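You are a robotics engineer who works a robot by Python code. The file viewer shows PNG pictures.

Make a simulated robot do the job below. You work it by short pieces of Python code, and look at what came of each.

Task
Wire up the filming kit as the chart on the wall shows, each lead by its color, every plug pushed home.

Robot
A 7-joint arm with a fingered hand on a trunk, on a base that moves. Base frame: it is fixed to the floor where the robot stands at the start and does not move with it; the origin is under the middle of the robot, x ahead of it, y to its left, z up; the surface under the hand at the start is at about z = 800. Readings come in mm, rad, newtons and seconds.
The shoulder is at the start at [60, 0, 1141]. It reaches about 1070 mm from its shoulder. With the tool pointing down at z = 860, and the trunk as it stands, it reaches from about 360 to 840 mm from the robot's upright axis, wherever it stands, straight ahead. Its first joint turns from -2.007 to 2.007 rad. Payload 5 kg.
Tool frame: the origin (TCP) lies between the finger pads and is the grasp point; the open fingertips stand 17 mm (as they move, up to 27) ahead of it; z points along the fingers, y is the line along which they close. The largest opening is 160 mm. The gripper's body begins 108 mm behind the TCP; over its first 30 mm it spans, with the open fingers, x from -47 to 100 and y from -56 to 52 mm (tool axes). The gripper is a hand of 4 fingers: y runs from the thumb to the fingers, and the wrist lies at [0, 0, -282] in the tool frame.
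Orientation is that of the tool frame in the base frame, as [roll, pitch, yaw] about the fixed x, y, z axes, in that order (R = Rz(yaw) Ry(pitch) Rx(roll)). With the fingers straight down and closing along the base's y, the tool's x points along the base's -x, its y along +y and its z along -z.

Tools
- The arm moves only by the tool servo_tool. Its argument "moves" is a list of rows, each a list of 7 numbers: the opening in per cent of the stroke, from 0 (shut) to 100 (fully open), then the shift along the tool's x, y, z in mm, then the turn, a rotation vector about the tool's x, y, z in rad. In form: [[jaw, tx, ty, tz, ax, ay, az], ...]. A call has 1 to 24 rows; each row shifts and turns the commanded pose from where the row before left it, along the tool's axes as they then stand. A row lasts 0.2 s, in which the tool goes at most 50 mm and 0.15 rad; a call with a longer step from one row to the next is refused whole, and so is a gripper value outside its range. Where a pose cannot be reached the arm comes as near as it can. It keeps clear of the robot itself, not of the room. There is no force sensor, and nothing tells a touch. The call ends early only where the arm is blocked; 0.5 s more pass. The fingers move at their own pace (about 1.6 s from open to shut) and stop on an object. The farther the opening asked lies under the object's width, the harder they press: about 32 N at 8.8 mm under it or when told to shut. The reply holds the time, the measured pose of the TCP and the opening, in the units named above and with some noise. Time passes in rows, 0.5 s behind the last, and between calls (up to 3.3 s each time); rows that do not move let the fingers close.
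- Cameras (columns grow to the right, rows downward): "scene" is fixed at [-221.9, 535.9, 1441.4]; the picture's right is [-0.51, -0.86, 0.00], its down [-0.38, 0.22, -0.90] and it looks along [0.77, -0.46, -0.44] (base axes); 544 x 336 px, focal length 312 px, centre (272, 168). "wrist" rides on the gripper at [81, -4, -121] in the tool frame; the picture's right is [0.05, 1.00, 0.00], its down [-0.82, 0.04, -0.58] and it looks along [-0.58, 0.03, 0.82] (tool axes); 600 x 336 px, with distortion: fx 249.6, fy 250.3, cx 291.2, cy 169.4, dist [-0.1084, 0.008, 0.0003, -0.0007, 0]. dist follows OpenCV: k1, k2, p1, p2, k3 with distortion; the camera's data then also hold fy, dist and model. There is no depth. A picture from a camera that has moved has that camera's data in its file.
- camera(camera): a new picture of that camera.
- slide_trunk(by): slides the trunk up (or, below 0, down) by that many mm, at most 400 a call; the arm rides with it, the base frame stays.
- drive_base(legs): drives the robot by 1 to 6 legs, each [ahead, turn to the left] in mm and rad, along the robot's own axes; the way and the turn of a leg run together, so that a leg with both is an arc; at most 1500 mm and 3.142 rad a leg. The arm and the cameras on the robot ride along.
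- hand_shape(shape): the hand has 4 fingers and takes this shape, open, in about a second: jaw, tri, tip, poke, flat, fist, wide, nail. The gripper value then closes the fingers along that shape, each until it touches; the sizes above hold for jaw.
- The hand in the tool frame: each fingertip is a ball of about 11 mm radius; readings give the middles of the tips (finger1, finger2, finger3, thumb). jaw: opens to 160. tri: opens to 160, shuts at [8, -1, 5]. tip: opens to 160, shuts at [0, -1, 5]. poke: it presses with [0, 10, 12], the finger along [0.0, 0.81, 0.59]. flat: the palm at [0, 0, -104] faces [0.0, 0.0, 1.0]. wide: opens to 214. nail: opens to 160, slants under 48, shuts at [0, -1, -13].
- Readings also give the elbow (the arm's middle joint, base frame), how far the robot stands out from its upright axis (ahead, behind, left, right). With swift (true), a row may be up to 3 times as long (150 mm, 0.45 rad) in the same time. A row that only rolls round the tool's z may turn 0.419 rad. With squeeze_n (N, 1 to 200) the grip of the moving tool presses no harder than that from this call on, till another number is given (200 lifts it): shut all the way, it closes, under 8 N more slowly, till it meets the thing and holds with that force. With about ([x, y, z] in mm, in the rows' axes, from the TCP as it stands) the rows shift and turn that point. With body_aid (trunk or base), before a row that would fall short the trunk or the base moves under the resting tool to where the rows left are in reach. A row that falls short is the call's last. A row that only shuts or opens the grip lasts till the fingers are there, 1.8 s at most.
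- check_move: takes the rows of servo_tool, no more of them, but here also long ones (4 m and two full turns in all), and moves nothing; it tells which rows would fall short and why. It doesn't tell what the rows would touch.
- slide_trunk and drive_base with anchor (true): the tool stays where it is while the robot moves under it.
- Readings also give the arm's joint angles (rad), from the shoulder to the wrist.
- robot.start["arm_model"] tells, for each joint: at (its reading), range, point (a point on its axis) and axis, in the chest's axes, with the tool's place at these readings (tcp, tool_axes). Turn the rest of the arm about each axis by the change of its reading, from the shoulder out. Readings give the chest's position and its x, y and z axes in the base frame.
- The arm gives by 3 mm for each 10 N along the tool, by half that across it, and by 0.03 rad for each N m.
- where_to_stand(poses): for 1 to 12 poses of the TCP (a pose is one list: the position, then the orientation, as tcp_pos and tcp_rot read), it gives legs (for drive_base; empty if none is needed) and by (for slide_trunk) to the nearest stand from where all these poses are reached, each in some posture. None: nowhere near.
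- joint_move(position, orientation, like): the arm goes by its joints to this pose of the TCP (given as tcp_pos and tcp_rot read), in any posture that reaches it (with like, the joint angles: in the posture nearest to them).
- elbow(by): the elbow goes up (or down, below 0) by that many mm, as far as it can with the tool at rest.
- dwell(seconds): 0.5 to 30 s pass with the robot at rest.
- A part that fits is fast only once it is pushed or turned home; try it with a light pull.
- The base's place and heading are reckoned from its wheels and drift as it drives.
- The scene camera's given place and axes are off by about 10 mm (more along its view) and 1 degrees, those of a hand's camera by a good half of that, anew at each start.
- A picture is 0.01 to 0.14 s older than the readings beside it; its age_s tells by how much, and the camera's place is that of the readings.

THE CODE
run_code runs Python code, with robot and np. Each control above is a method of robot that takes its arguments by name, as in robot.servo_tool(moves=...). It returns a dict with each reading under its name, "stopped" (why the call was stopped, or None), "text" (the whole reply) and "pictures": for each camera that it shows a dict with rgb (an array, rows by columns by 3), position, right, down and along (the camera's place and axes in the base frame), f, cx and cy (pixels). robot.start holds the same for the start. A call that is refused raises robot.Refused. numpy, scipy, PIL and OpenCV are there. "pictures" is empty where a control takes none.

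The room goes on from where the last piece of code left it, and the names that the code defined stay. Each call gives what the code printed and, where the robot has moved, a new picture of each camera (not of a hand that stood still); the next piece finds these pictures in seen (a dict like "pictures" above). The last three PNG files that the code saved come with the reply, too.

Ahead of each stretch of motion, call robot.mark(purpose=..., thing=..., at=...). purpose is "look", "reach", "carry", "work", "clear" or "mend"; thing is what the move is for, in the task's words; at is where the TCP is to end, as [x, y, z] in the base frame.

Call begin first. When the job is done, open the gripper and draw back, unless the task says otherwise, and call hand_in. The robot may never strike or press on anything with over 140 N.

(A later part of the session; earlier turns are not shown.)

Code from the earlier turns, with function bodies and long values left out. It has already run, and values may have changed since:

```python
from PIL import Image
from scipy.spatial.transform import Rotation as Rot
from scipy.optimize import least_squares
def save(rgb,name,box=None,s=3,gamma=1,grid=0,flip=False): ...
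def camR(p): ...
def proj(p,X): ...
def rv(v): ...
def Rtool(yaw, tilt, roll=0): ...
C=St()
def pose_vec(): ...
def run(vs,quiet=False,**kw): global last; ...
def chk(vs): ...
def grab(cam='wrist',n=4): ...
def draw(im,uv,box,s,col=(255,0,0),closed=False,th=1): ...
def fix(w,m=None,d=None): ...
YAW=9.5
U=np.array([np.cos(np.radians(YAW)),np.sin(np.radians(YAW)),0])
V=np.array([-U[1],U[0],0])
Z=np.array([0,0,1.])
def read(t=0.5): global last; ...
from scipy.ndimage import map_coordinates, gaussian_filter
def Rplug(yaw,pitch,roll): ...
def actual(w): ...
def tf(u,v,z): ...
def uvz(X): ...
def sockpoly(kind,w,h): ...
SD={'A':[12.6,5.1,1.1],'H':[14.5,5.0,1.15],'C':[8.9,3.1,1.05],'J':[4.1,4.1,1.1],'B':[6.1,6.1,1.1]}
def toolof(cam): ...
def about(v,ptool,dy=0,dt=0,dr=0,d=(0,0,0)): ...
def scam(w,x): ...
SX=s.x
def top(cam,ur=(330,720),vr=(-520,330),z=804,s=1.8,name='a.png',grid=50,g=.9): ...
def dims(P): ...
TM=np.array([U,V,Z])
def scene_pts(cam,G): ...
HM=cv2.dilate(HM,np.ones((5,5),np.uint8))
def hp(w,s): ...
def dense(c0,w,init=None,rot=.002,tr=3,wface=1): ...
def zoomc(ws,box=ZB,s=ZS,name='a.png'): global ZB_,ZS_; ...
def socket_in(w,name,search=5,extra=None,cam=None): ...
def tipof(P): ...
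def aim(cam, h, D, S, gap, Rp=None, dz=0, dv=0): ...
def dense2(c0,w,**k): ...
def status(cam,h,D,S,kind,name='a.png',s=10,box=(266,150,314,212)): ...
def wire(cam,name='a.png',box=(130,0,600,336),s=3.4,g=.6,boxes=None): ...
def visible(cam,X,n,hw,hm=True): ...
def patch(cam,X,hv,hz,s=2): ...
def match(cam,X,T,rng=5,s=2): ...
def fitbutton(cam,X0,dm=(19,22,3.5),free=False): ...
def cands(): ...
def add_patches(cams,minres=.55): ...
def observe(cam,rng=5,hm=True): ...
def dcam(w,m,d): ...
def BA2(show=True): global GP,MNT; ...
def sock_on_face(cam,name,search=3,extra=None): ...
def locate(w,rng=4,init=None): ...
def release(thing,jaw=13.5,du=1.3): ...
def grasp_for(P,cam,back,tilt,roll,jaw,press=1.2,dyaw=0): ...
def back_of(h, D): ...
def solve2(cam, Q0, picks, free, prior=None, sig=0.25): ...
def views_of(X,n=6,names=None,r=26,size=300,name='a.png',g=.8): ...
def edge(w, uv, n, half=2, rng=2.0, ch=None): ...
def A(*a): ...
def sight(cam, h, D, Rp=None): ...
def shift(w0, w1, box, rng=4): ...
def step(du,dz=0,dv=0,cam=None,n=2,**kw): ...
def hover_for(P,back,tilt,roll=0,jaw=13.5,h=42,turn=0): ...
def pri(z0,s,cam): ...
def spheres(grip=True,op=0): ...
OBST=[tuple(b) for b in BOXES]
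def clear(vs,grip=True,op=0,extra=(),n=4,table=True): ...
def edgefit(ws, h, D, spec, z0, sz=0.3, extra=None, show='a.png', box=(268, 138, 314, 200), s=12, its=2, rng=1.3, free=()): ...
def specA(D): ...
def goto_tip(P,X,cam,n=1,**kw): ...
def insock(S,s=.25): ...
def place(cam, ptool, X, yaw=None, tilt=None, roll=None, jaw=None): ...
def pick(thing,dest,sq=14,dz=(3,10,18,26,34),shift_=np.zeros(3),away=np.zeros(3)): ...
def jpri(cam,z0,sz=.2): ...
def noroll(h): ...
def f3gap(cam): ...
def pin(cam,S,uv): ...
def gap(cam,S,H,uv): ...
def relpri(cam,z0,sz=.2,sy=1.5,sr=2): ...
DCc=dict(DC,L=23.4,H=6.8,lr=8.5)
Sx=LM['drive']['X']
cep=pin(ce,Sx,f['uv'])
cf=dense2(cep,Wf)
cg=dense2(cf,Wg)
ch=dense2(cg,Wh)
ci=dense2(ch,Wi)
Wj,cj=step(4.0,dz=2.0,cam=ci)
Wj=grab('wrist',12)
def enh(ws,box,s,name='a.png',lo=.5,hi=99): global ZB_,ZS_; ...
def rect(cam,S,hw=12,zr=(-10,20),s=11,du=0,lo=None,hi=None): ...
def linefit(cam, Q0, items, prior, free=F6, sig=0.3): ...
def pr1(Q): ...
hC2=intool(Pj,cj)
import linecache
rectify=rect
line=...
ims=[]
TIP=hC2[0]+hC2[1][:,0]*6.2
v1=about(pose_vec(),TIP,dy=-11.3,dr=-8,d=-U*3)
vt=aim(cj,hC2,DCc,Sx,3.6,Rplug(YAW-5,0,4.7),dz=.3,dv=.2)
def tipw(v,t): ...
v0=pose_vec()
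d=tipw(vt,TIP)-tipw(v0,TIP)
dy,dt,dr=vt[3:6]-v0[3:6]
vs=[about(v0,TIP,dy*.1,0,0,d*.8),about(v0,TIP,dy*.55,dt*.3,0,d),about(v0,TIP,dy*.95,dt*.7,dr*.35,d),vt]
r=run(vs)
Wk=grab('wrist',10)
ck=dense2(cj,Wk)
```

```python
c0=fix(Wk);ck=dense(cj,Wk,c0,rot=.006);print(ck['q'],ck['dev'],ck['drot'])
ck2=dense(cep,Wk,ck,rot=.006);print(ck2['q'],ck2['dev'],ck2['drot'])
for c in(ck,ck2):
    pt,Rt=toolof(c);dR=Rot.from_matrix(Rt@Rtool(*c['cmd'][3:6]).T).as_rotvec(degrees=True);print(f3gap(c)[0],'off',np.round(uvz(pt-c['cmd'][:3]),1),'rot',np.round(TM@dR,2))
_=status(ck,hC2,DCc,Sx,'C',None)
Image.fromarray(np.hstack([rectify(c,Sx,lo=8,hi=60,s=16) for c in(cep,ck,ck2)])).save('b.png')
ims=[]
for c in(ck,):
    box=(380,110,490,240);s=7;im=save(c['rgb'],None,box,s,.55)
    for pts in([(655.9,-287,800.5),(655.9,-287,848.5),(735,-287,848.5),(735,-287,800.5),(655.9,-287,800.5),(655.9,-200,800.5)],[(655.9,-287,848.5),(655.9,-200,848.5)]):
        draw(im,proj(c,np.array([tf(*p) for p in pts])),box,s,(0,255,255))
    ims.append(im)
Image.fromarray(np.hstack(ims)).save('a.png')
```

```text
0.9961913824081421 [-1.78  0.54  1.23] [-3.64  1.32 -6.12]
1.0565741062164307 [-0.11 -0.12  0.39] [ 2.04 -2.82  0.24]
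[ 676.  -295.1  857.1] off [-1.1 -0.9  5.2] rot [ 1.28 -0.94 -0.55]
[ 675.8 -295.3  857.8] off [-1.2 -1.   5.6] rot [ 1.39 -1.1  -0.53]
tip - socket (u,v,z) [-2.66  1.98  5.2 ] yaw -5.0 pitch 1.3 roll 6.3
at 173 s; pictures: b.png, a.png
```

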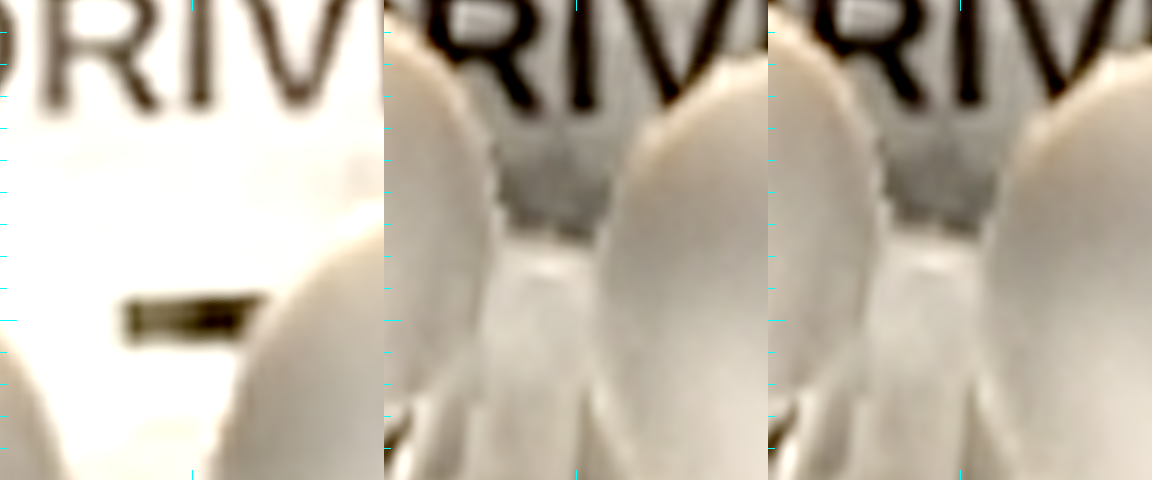

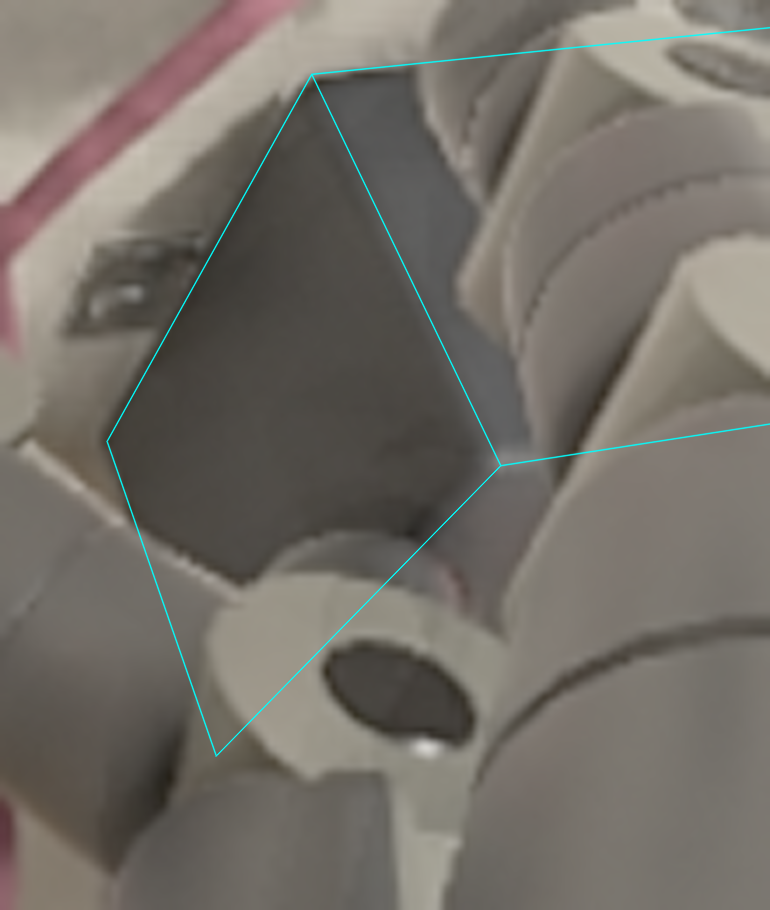

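```python
v0=pose_vec()
vs=[about(v0,TIP,0,0,4.5,-V*3),about(v0,TIP,-1,0,4.5,-V*6.5),about(v0,TIP,-1,0,0,-V*6.5),about(v0,TIP,-1,0,-.7,-V*2.4)]
robot.mark(purpose='mend',thing='grey lead, USB-C plug into DRIVE data',at=list(vs[-1][:3].round()))
r=run(vs);Wl=grab('wrist',10);cl=dense(cj,Wl,fix(Wl),rot=.004);cl=dense(cep,Wl,cl,rot=.004);cl['rep']=actual(Wl)[0];print(cl['q'],f3gap(cl),r['fingertips'],r['joint angles'],'off',uvz(toolof(cl)[0]-C.p))
_=status(cl,hC2,DCc,Sx,'C',s=14,box=(268,128,310,186))
Image.fromarray(np.hstack([rectify(c,Sx,lo=8,hi=60,s=16) for c in(cep,cj,cl)])).save('b.png')
```

```text
t 174.6 tcp [693.4, -278.7, 827.6] err [ 1.17 -0.02  0.5 ] roterr(mrad) [-3.  2.  2.] w 0.7 stop None
1.0519603490829468 (array([ 678. , -299.7,  847.3]), np.float64(-33.1)) [[29.9, 92.9, 4.4], [0.1, 12.1, -9.8], [-30.1, 95.4, 5.0], [0.1, -16.4, -12.0]] [-0.15, 1.258, -1.098, 1.557, 1.286, 1.356, 2.878] off [-1.15  0.4   2.86]
tip - socket (u,v,z) [-2.79  0.94  2.57] yaw -5.6 pitch 0.4 roll 4.3
at 175 s; pictures: scene, wrist, a.png, b.png
```

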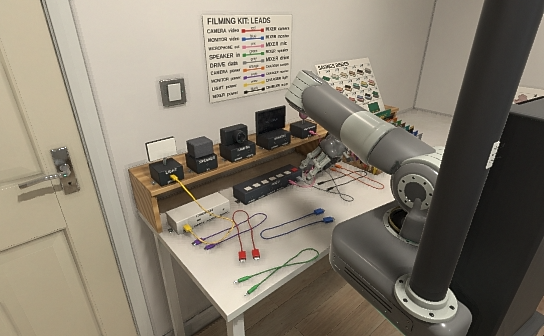

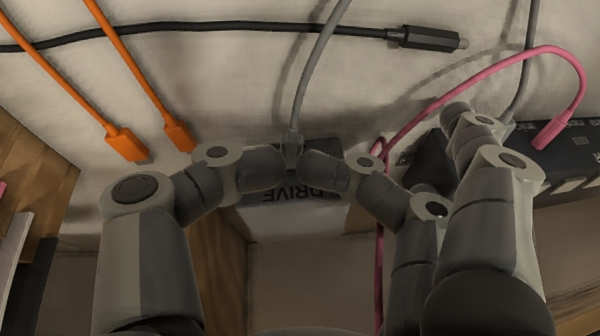

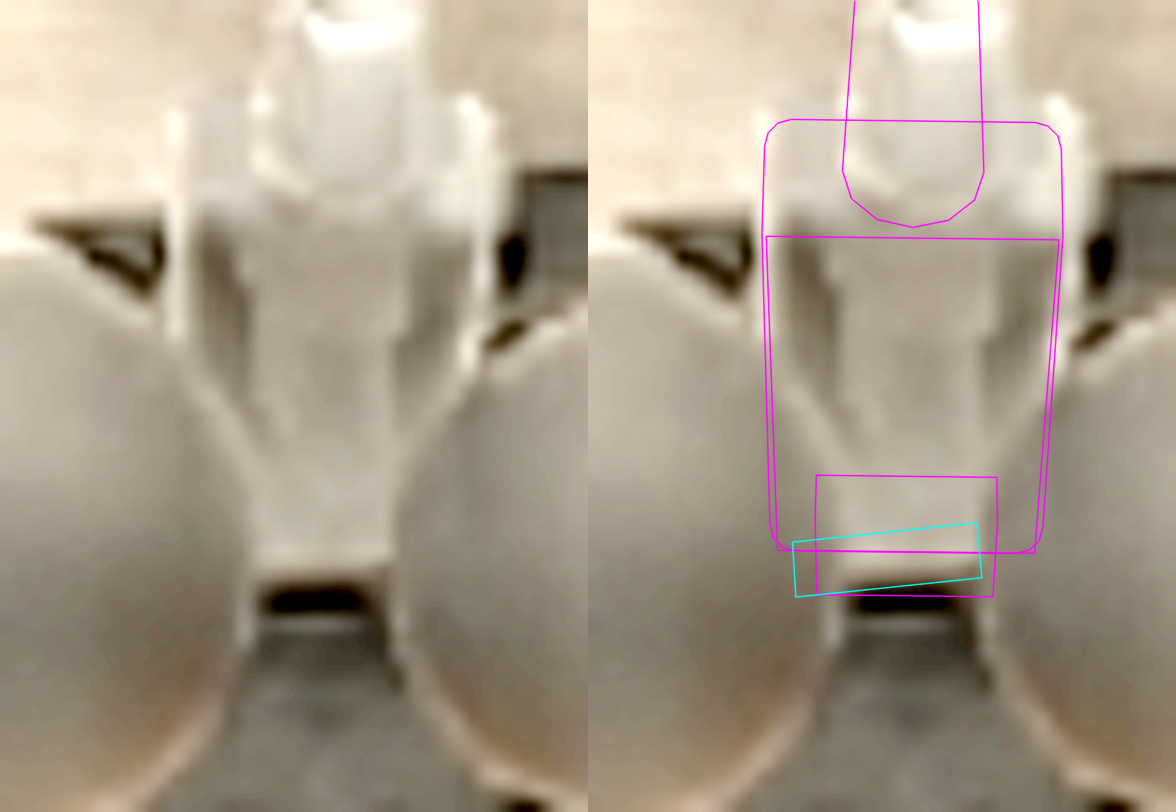

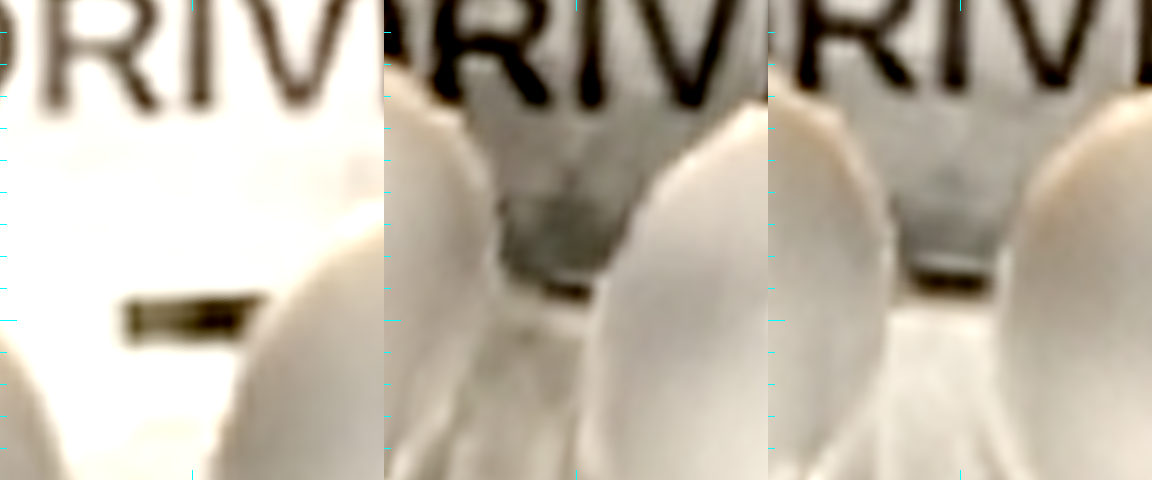

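```python
def patchfit(ref,cam,patches,sd=1.5,rot=.003,mask=True):
    # patches: (centre, axis a, half a, axis b, half b); refine cam so that they look as in ref
    PX=[]
    for c_,a,ha,b,hb in patches:
        X=(c_+np.arange(-ha,ha+.1,.5)[:,None,None]*a+np.arange(-hb,hb+.1,.5)[None,:,None]*b).reshape(-1,3);ok=np.ones(len(X),bool)
        for c in(ref,cam):
            uv=proj(c,X);ok&=(uv[:,0]>3)&(uv[:,0]<596)&(uv[:,1]>3)&(uv[:,1]<332)
            if mask: ok[ok]&=HM[uv[ok,1].round().astype(int),uv[ok,0].round().astype(int)]==0
        if ok.sum()>60: PX.append(X[ok])
    pt=toolof(cam)[0]
    def camx(x):
        o=dict(cam);R=rv(x[:3]/1000)@camR(cam);o['position']=pt+rv(x[:3]/1000)@(cam['position']-pt)+x[3:];o['right'],o['down'],o['along']=R.T;return o
    x=np.zeros(6)
    for s in(1.6,.7):
        def pre(c):
            g=np.log(c['rgb']@[.3,.59,.11]+10);return gaussian_filter(g,s)-gaussian_filter(g,s*4)
        I0,I1=pre(ref),pre(cam)
        def smp(I,c,X):
            uv=proj(c,X);a=map_coordinates(I,[uv[:,1],uv[:,0]],order=1,mode='nearest');return (a-a.mean())/a.std()
        Y=[smp(I0,ref,X) for X in PX]
        def res(d): 
            c=camx(d-10);return np.concatenate([(smp(I1,c,X)-y)*12/np.sqrt(len(y)) for X,y in zip(PX,Y)]+[(d[:3]-10)/(rot*1000),(d[3:]-10)/sd])
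        so=least_squares(res,x+10,diff_step=.005);x=so.x-10
    o=camx(x);o['ncc']=[round(float(np.mean(smp(I1,o,X)*y)),2) for X,y in zip(PX,Y)];o['dev']=uvz(x[3:]);o['drot']=TM@x[:3];o['rep']=actual(cam)[0] if 'rd' in cam else None;return o
PD=[(Sx+Z*17+V*10,V,10,Z,7),(Sx+Z*17-V*10,V,10,Z,7),(tf(655.9,-287,802),V,10,Z,8),(tf(655.9,-368,801),V,12,Z,4),(tf(655.9,-162,824),V,12,Z,8),(tf(655.9,-165,840),V,20,Z,7),(tf(655.9,-114,824),V,12,Z,8)]
cl0=locate(Wl);print(cl0['n'],uvz(toolof(cl0)[0]-C.p))
for ref in(cep,cj):
    c=patchfit(ref,fix(Wl),PD);print(c['ncc'],uvz(toolof(c)[0]-C.p),c['drot'])
cl=patchfit(cj,fix(Wl),PD);print(f3gap(cl))
for c0_ in (cj,ci):
    c=patchfit(cep,c0_,PD);print(c['ncc'],c['dev'],c['drot'])
_=status(cl,hC2,DCc,Sx,'C',s=14,box=(268,128,310,186))
Image.fromarray(np.hstack([rectify(c,Sx,lo=8,hi=60,s=16) for c in(cep,cj,cl)])).save('b.png');print(np.round(Wl['rgb'][164:178,287:294].mean((1,2))))
```

```text
2 [-0.44 -0.37  1.09]
[0.87] [-1.44 -0.72  1.83] [-0.72  0.78  1.27]
[0.71, 0.88] [-2.28 -2.3   1.93] [ 5.09  0.83 -4.14]
(array([ 677. , -302.5,  846.7]), np.float64(-32.1))
[0.94] [ 0.26 -0.9  -0.72] [-0.47  0.02 -0.15]
[0.95, 0.95] [ 0.7   0.37 -0.57] [-1.73  0.29 -0.3 ]
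tip - socket (u,v,z) [-3.92 -1.76  1.56] yaw -5.6 pitch 0.2 roll 4.6
[52. 52. 53. 55. 46. 27. 13. 13. 28. 23. 23. 24. 27. 30.]
at 175 s; pictures: a.png, b.png
```

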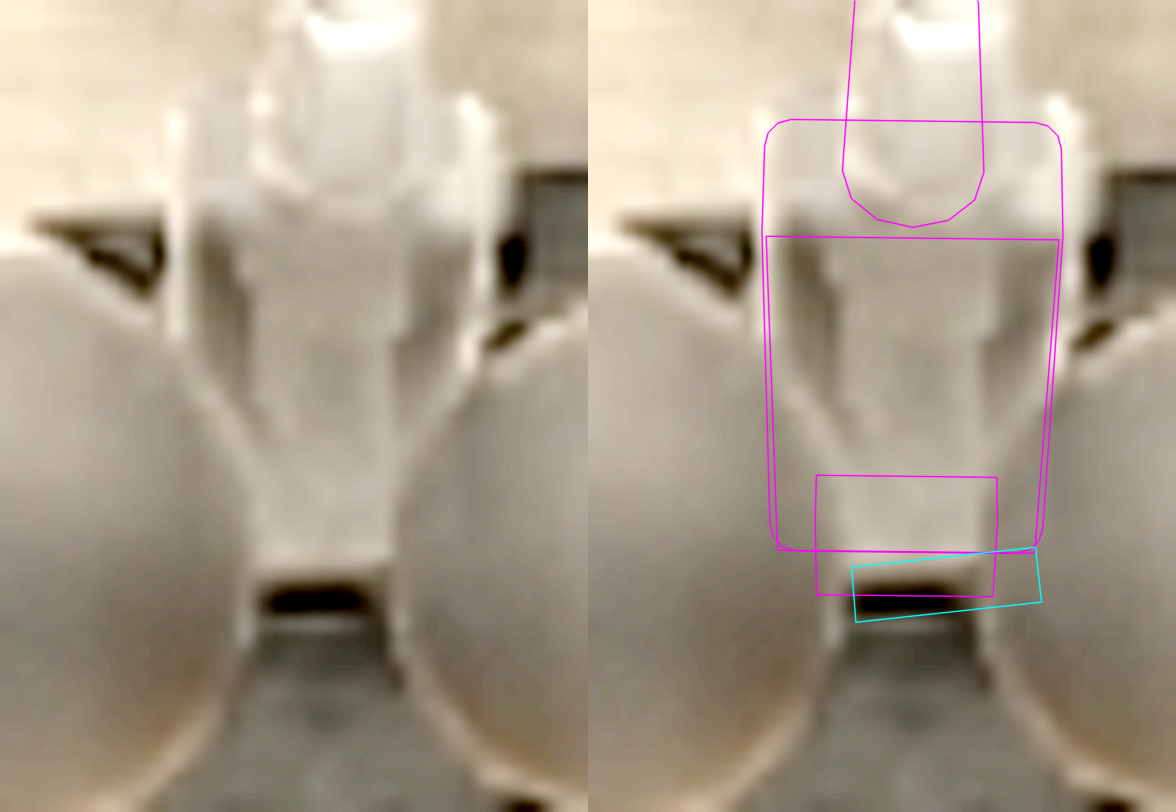

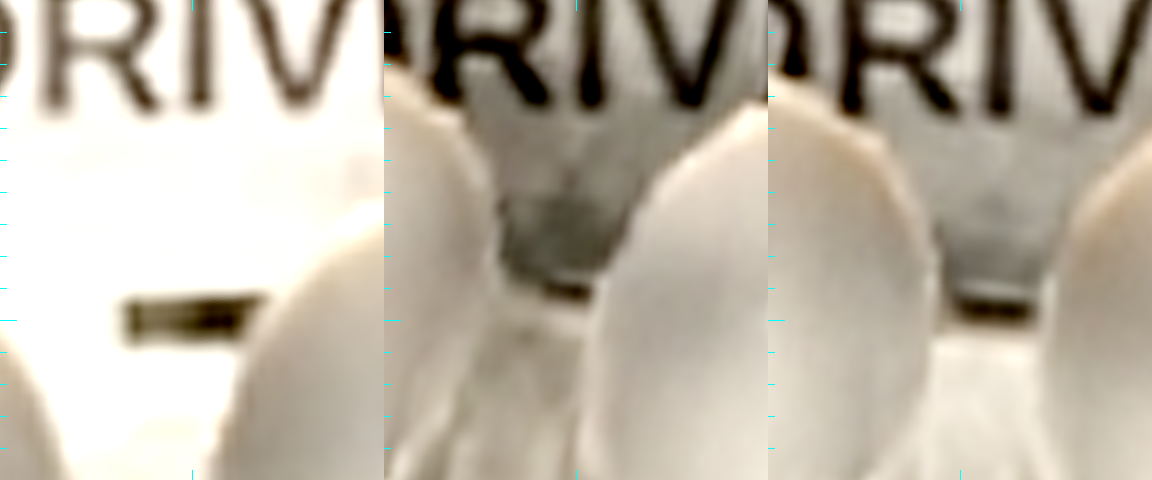

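```python
PD2=[(Sx+Z*17,V,16,Z,5.5)]
cl=patchfit(cep,fix(Wl),PD2,mask=False,rot=.001);print(cl['ncc'],uvz(toolof(cl)[0]-C.p),f3gap(cl))
cjj=patchfit(cep,cj,PD2,mask=False,rot=.001);print(cjj['ncc'],cjj['dev'])
_=status(cjj,hC2,DCc,Sx,'C',None)
_=status(cl,hC2,DCc,Sx,'C',s=14,box=(268,128,310,186))
Image.fromarray(np.hstack([rectify(c,Sx,lo=8,hi=70,s=16,zr=(-8,24)) for c in(cep,cjj,cl)])).save('b.png')
for w in(Wj,Wk,Wl): print(edge(w,(279,147),(1,0),1.5,1.5),edge(w,(302.5,147),(1,0),1.5,1.5),edge(w,(285.5,164),(1,0),1.5,1.5),edge(w,(296,164),(1,0),1.5,1.5))
```

```text
[0.87] [-0.47 -0.59  1.27] (array([ 678.5, -300.5,  845.6]), np.float64(-33.6))
[0.84] [-0.36  0.3  -0.14]
tip - socket (u,v,z) [-0.9   2.38  0.3 ] yaw 7.1 pitch 0.2 roll 11.9
tip - socket (u,v,z) [-2.1   0.01  0.93] yaw -5.4 pitch 0.2 roll 4.3
[278.35 147.  ] [302.7 147. ] [285.45 164.  ] [295.75 164.  ]
[278.3 147. ] [300.5 147. ] [285.1 164. ] [295.45 164.  ]
[279.4 147. ] [302.75 147.  ] [285.35 164.  ] [295.55 164.  ]
at 175 s; pictures: a.png, b.png
```

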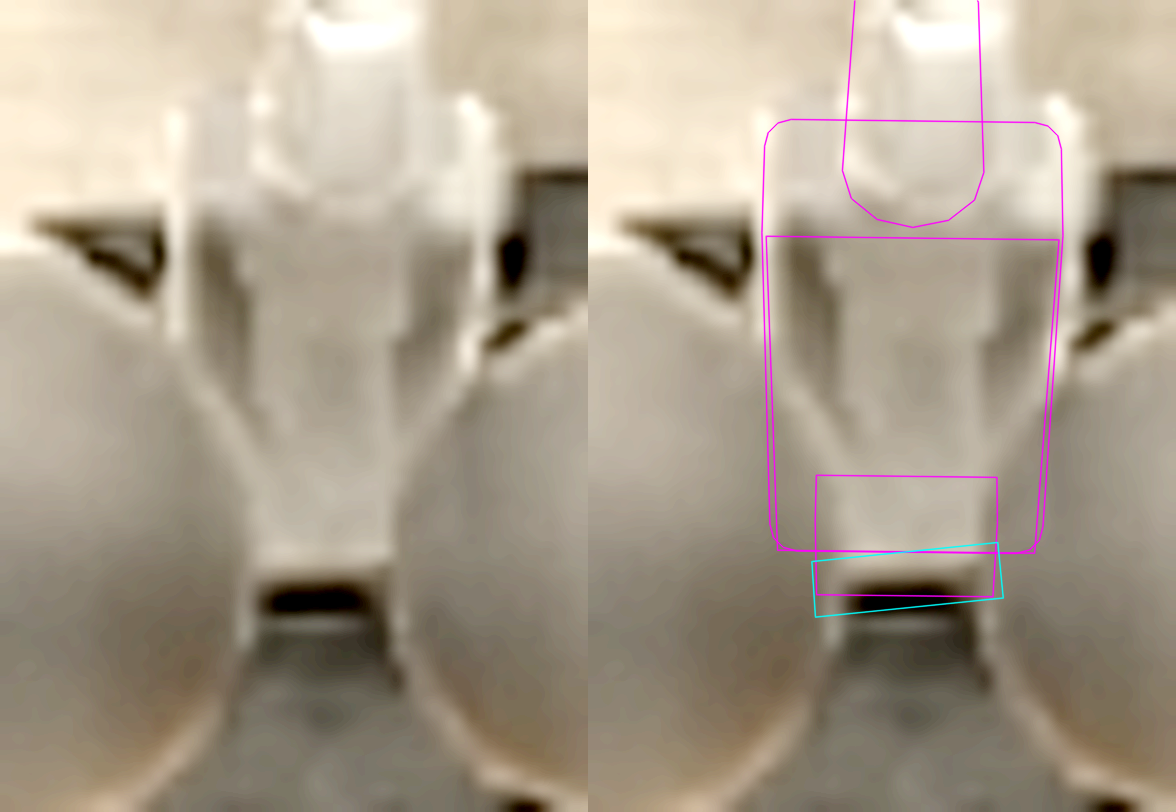

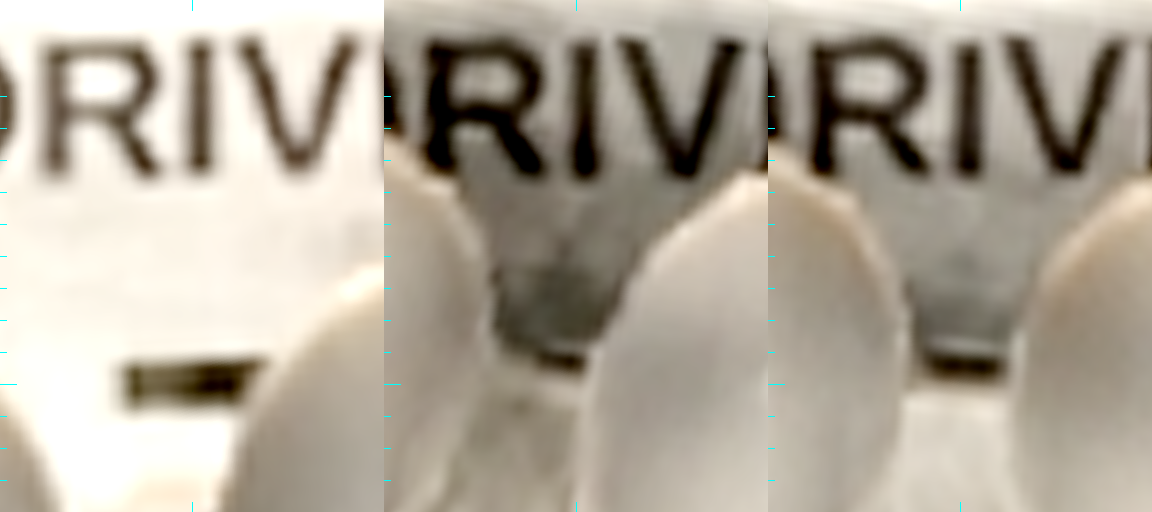

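```python
robot.mark(purpose='work',thing='grey lead, USB-C plug into DRIVE data',at=list((C.p+U*10).round()))
Wm2,cm2=step(5.0,dz=.1,dv=.2,cam=cl)
cm2=patchfit(cep,cm2,PD2,mask=False,rot=.001);print(cm2['ncc'],cm2['dev'],f3gap(cm2))
enh([Wl,Wm2],(268,128,312,186),13)
print(shift(Wl,Wm2,(280,138,302,150),6));_=status(cm2,hC2,DCc,Sx,'C',None)
for du in(6.2,3,0): print(du,proj(cm2,Sx+Z*3.4-U*du),proj(cm2,Sx+Z*3.4-U*(du+23.4)))
print(np.round(Wm2['rgb'][160:178,287:294].mean((1,2))))
```

```text
moved [ 3.4   0.19 -0.49] dev [-1.6  -0.01 -0.59] drot [-1.05  2.27 -2.55] q 0.42 w 1.1 [[29.9, 95.2, 5.5], [0.1, 12.1, -9.8], [-29.9, 94.5, 3.9], [0.2, -15.2, -13.0]]
[0.81] [-0.04  0.1   0.14] (array([ 681.3, -301.2,  845.9]), np.float64(-36.4))
(array([ 0.  , -0.34]), np.float32(0.952))
tip - socket (u,v,z) [1.25 0.26 0.55] yaw -5.5 pitch 0.1 roll 4.2
6.2 [289.02 166.03] [285.21 142.95]
3 [289.47 168.74] [285.8  146.49]
0 [289.88 171.2 ] [286.33 149.69]
[47. 47. 49. 49. 50. 50. 50. 46. 33. 30. 27. 24. 25. 25. 25. 25. 26. 29.]
at 175 s; pictures: scene, wrist, a.png
```

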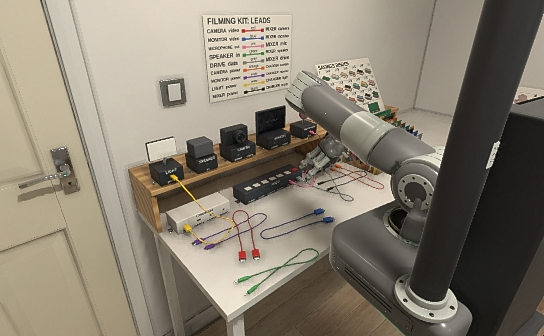

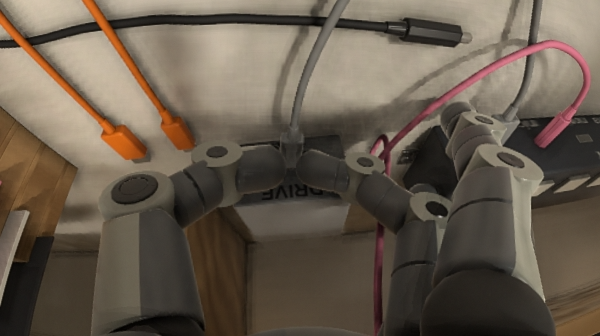

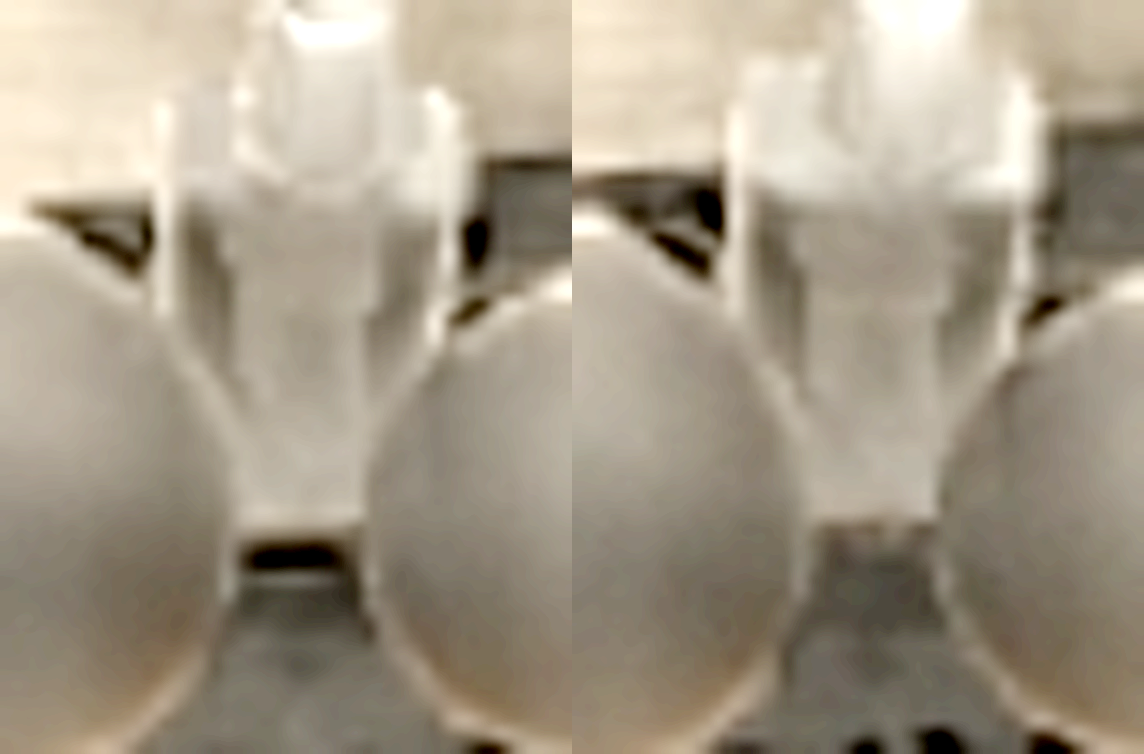

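```python
Wn2,cn2=step(4.5,dz=.2,dv=0,cam=cm2,squeeze_n=26)
cn2=patchfit(cep,cn2,[(Sx+Z*19,V,16,Z,4)],mask=False,rot=.001,sd=.6);print(cn2['ncc'],cn2['dev'],f3gap(cn2))
enh([Wm2,Wn2],(268,128,312,186),13)
print(shift(Wm2,Wn2,(280,138,302,150),6));_=status(cn2,hC2,DCc,Sx,'C',None)
for du in(6.2,3,0): print(du,proj(cn2,Sx+Z*3.4-U*du),proj(cn2,Sx+Z*3.4-U*(du+23.4)))
print(np.round(Wn2['rgb'][160:178,287:294].mean((1,2))))
```

```text
moved [ 0.39 -0.27  0.12] dev [-4.11 -0.27 -0.08] drot [ 0.37  3.88 -1.6 ] q 0.30 w 0.7 [[29.9, 95.2, 5.5], [0.2, 12.1, -11.5], [-30.2, 94.7, 4.7], [0.5, -15.5, -12.5]]
[0.88] [-0.02  0.03  0.01] (array([ 682.5, -301.3,  845.3]), np.float64(-37.6))
(array([-0.13,  0.29]), np.float32(0.961))
tip - socket (u,v,z) [ 1.59 -0.01  0.62] yaw -5.6 pitch -0.1 roll 4.2
6.2 [289.37 165.55] [285.52 142.23]
3 [289.82 168.29] [286.11 145.81]
0 [290.23 170.77] [286.65 149.04]
[45. 45. 47. 48. 48. 49. 48. 44. 25. 26. 25. 22. 22. 22. 23. 23. 23. 26.]
at 176 s; pictures: scene, wrist, a.png
```

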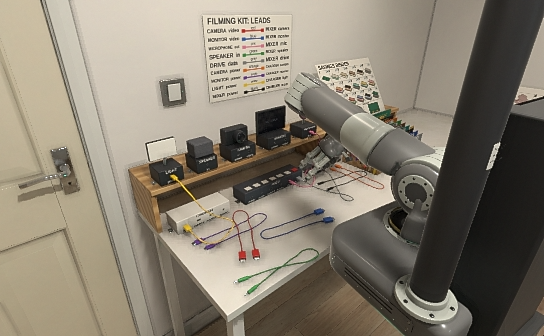

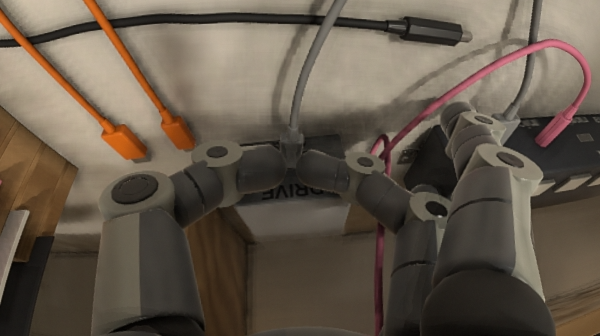

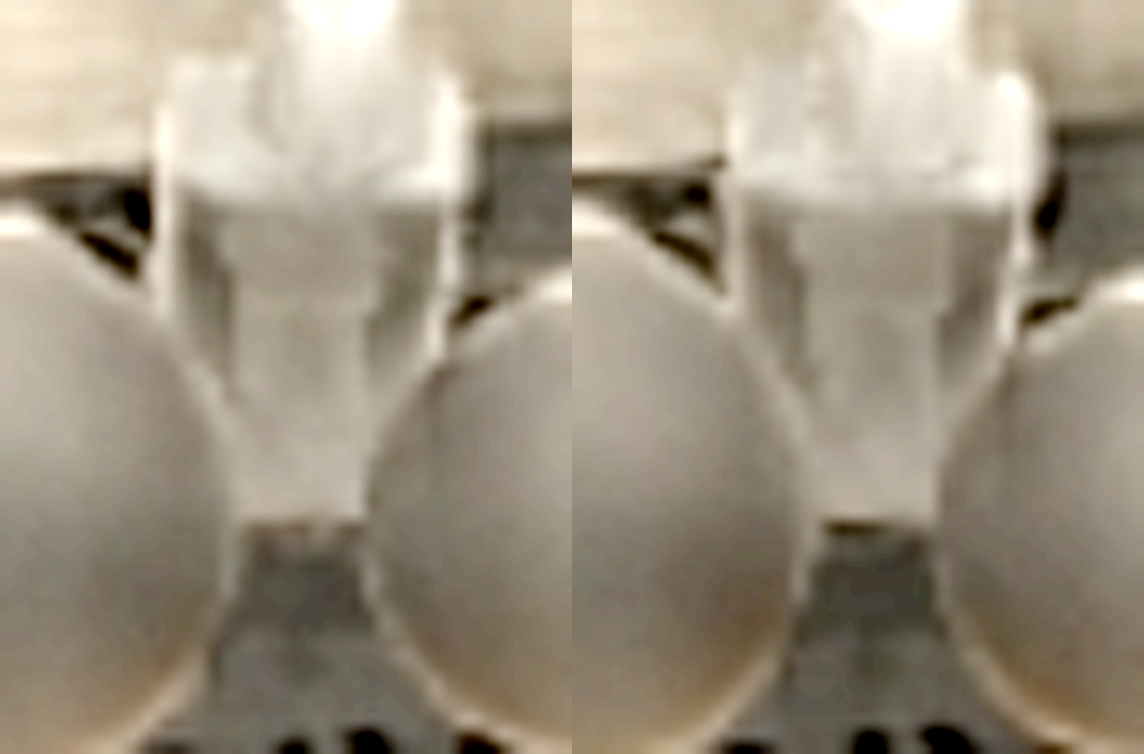

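```python
clear([np.r_[toolof(cn2)[0],C.yaw,C.tilt,C.roll,0]],n=6)
v0=pose_vec();vs=[about(v0,TIP,1.8,0,-1.6,U*.3),about(v0,TIP,3.6,0,-3,U*1.2)]
r=run(vs);Wo2=grab('wrist',6);co2=dense2(cn2,Wo2);print(co2['dev'],co2['drot'],co2['q'],r['fingertips'])
co2=patchfit(cep,co2,[(Sx+Z*19,V,16,Z,4)],mask=False,rot=.001,sd=.6);print(co2['ncc'],co2['dev'],f3gap(co2),'off',uvz(toolof(co2)[0]-C.p))
enh([Wn2,Wo2],(268,128,312,186),13)
print(shift(Wn2,Wo2,(280,138,302,150),6));_=status(co2,hC2,DCc,Sx,'C',None)
for du in(6.2,3,0): print(du,proj(co2,Sx+Z*3.4-U*du),proj(co2,Sx+Z*3.4-U*(du+23.4)))
print(np.round(Wo2['rgb'][160:178,287:294].mean((1,2))))
```

```text
clearance: [(3.1, 'f3', 'box0', 'row', 0.0), (5.5, 'f2k1', 'box2', 'row', 0.0), (7.2, 'f2', 'box2', 'row', 0.0), (10.5, 'f1', 'box9', 'row', 0.0), (10.5, 'th', 'box2', 'row', 0.0), (14.0, 'f1', 'box11', 'row', 0.0)]
t 176.8 tcp [698.0, -276.5, 829.3] err [-4.77  1.14  1.93] roterr(mrad) [ 0.  7. -4.] w 0.2 stop None
[1.88 0.33 0.47] [ 4.3  -1.69 -2.6 ] 0.5777357816696167 [[29.9, 95.2, 5.5], [0.2, 12.1, -11.5], [-30.2, 94.7, 4.7], [0.5, -15.5, -12.5]]
[0.72] [-0.14  0.15  0.14] (array([ 680. , -299. ,  841.5]), np.float64(-35.1)) off [-4.44 -0.6   1.45]
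(array([-0.23, -0.99]), np.float32(0.966))
tip - socket (u,v,z) [4.6  0.08 1.33] yaw -2.2 pitch -0.1 roll 1.5
6.2 [289.6 161.8] [288.35 137.26]
3 [289.74 164.68] [288.54 141.03]
0 [289.88 167.29] [288.71 144.43]
[44. 44. 44. 45. 43. 37. 29. 24. 25. 25. 24. 24. 24. 25. 25. 25. 25. 25.]
at 177 s; pictures: scene, wrist, a.png
```

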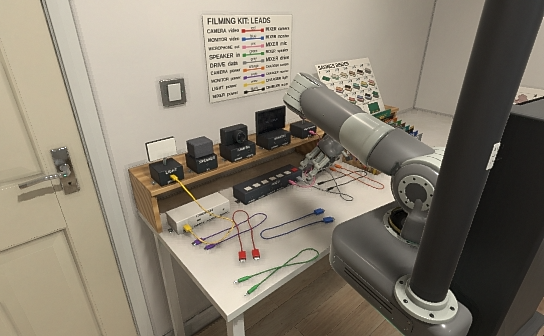

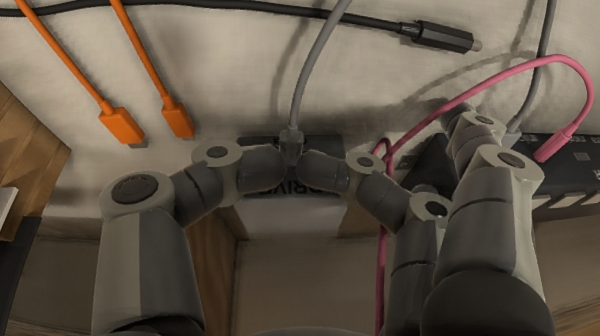

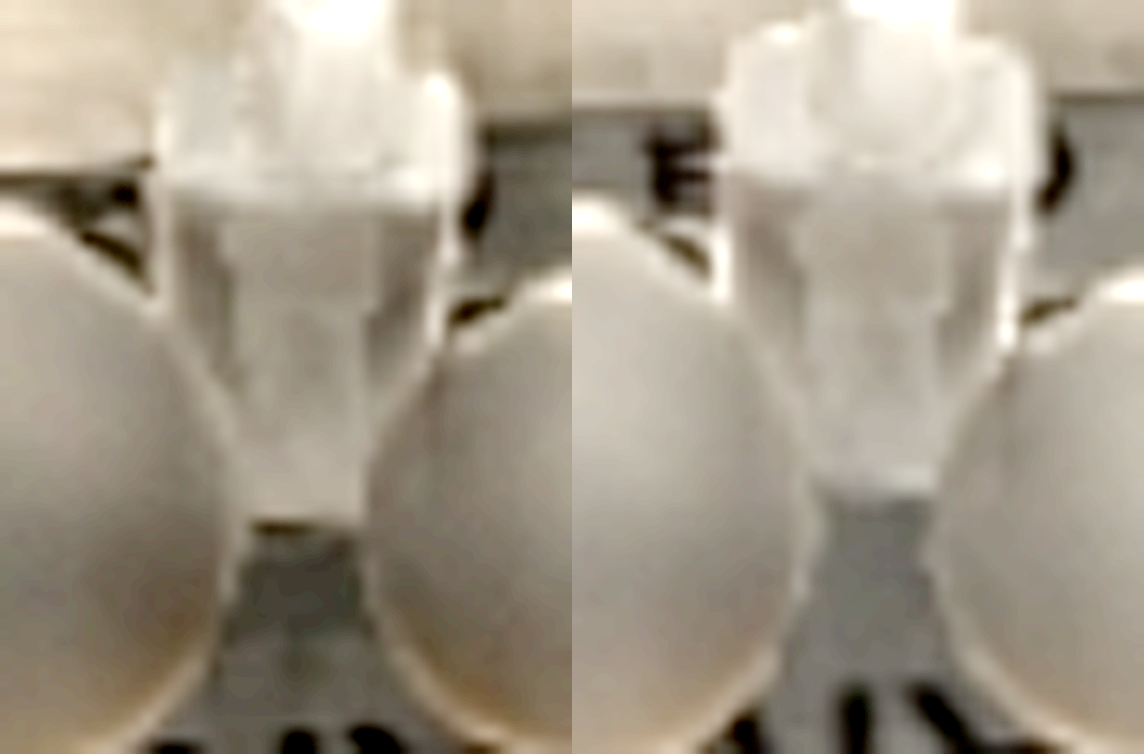

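```python
def depth(cam,w,S,D,rows=(160,178),cols=(287,294),dus=(6,3,0)):
    for du in dus: print(du,proj(cam,S+Z*D['H']/2-U*du),proj(cam,S+Z*D['H']/2-U*(du+D['L'])))
    print('rows from',rows[0],np.round(w['rgb'][rows[0]:rows[1],cols[0]:cols[1]].mean((1,2))))
Wp2,cp2=step(3.2,dz=-1.0,dv=0,cam=co2)
cp2=patchfit(cep,cp2,[(Sx+Z*19.5,V,16,Z,3.5)],mask=False,rot=.001,sd=.6);print(cp2['ncc'],cp2['dev'],f3gap(cp2),'off',uvz(toolof(cp2)[0]-C.p))
enh([Wo2,Wp2],(268,128,312,186),13)
print(shift(Wo2,Wp2,(280,137,302,149),6));_=status(cp2,hC2,DCc,Sx,'C',None);depth(cp2,Wp2,Sx,DCc)
```

```text
moved [ 4.76  0.24 -1.21] dev [ 1.56  0.24 -0.21] drot [-1.04  0.23 -1.66] q 0.50 w 0.1 [[29.9, 95.2, 5.5], [0.0, 11.0, -10.5], [-30.2, 94.7, 4.7], [0.5, -15.5, -12.5]]
[0.61] [-0.31  0.01 -0.17] (array([ 684.7, -298.8,  840. ]), np.float64(-39.8)) off [-3.19 -0.36  1.07]
(array([ 0.46, -6.  ]), np.float32(0.925))
tip - socket (u,v,z) [ 9.05  0.3  -0.05] yaw -2.3 pitch -0.2 roll 1.4
6 [289.03 159.74] [287.58 134.07]
3 [289.19 162.55] [287.79 137.78]
0 [289.34 165.27] [287.99 141.35]
rows from 160 [39. 42. 22. 23. 22. 21. 22. 22. 22. 23. 22. 22. 22. 22. 22. 22. 22. 21.]
at 178 s; pictures: scene, wrist, a.png
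```

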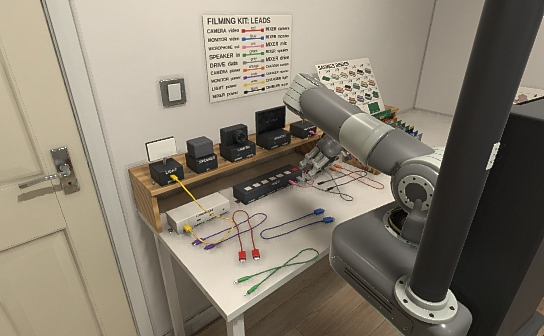

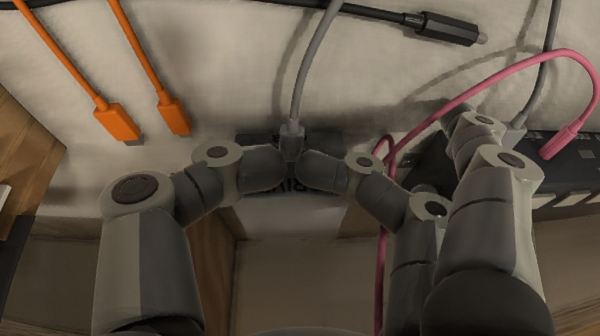

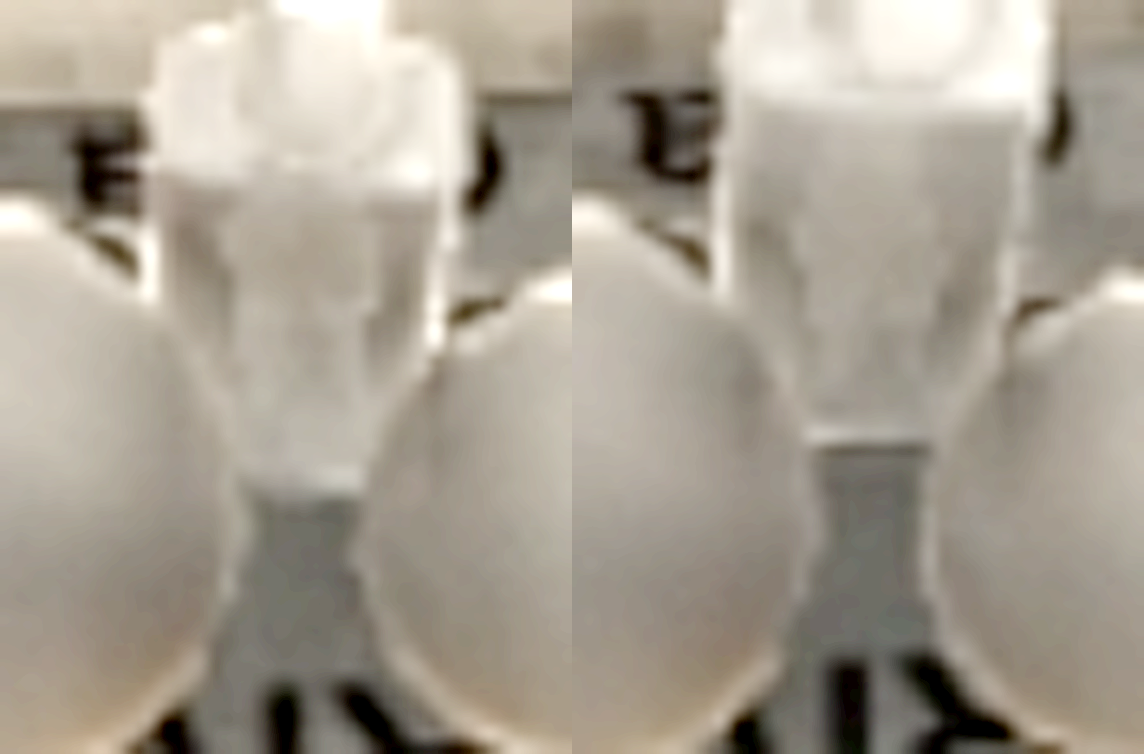

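```python
robot.mark(purpose='mend',thing='grey lead, USB-C plug into DRIVE data',at=list((C.p-U*2.6+Z).round()))
Wq2,cq2=step(-2.6,dz=1.0,dv=0,cam=cp2,n=1)
cq2=patchfit(cep,cq2,[(Sx+Z*19.5,V,16,Z,3.5)],mask=False,rot=.001,sd=.6);print(cq2['ncc'],cq2['dev'],f3gap(cq2),'off',uvz(toolof(cq2)[0]-C.p))
enh([Wp2,Wq2],(268,120,312,186),12)
print(shift(Wp2,Wq2,(280,131,302,143),6),shift(Wp2,Wq2,(287,158,293,165),3));_=status(cq2,hC2,DCc,Sx,'C',None);depth(cq2,Wq2,Sx,DCc,rows=(156,174))
```

```text
moved [-0.03  0.05  0.03] dev [ 2.57  0.05 -0.97] drot [-0.1  -0.9   0.37] q 0.14 w 0.1 [[29.9, 95.2, 5.5], [0.0, 11.0, -10.5], [-30.2, 94.7, 4.7], [0.5, -15.5, -12.5]]
[0.62] [-0.16 -0.01  0.13] (array([ 684.4, -298.7,  840.2]), np.float64(-39.5)) off [-0.78 -0.31  0.22]
(array([-0.05, -0.  ]), np.float32(0.998)) (array([0.22, 0.04]), np.float32(0.994))
tip - socket (u,v,z) [8.86 0.35 0.12] yaw -2.2 pitch -0.1 roll 1.4
6 [288.96 159.7 ] [287.52 134.11]
3 [289.12 162.51] [287.73 137.81]
0 [289.27 165.22] [287.93 141.37]
rows from 156 [38. 38. 37. 37. 42. 47. 25. 26. 25. 23. 24. 24. 24. 25. 25. 24. 24. 23.]
at 178 s; pictures: scene, wrist, a.png
```

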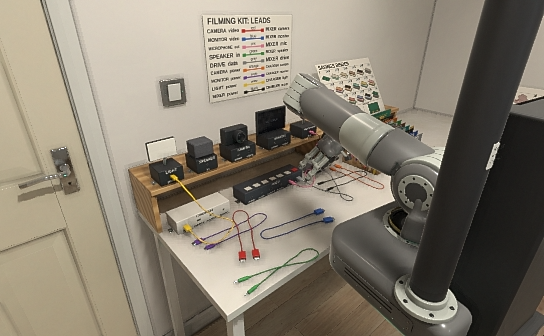

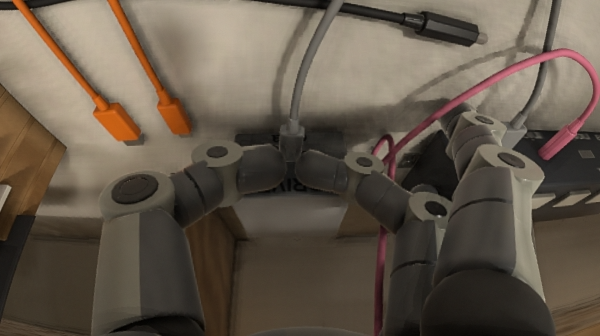

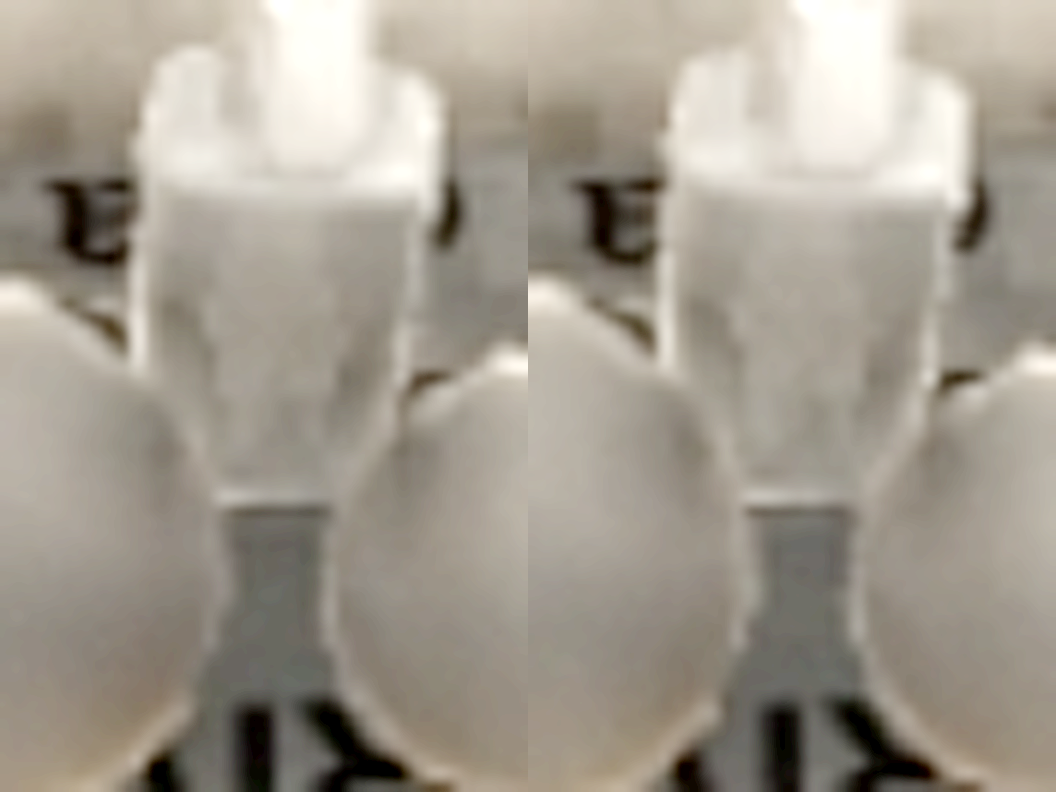

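```python
pt,Rt=toolof(cq2)
for n,p in(('f2',last['fingertips'][1]),('th',last['fingertips'][3]),('f1',last['fingertips'][0]),('f3',last['fingertips'][2]),('f2k1',(0,36,-19.5)),('thk1',(0,-38,-22))): print(n,np.round(uvz(pt+Rt@np.array(p)),1))
print(uvz(pt),pose_vec())
# silhouettes of the two balls
c=cq2;box=(225,135,360,205);s=9;im=save(Wq2['rgb'],None,box,s,.55)
for p,r in((last['fingertips'][1],11),(last['fingertips'][3],11),(last['fingertips'][3],12.8)):
    X=pt+Rt@np.array(p);d=X-c['position'];d/=np.linalg.norm(d);e1=np.cross(d,Z);e1/=np.linalg.norm(e1);e2=np.cross(d,e1);a=np.linspace(0,6.3,40)[:,None]
    draw(im,proj(c,X+r*(np.cos(a)*e1+np.sin(a)*e2)),box,s,(255,0,255))
p=sockpoly('C',*SD['C'][:2]);draw(im,proj(c,Sx+p[:,:1]*V+p[:,1:]*Z),box,s,(0,255,255),True)
Image.fromarray(im).save('a.png')
top(scam(grab('scene',6),SX),name='t.png')
```

```text
f2 [ 644.  -379.4  837.9]
th [ 640.6 -405.8  838. ]
f1 [ 629.6 -292.4  816.5]
f3 [ 684.4 -298.7  840.2]
f2k1 [ 642.5 -354.7  847.6]
thk1 [ 635.5 -428.4  845.7]
[ 647.13 -390.14  827.59] [ 703.36 -277.54  827.37 -354.78   22.96    3.16    0.  ]
at 178 s; pictures: a.png, t.png
```

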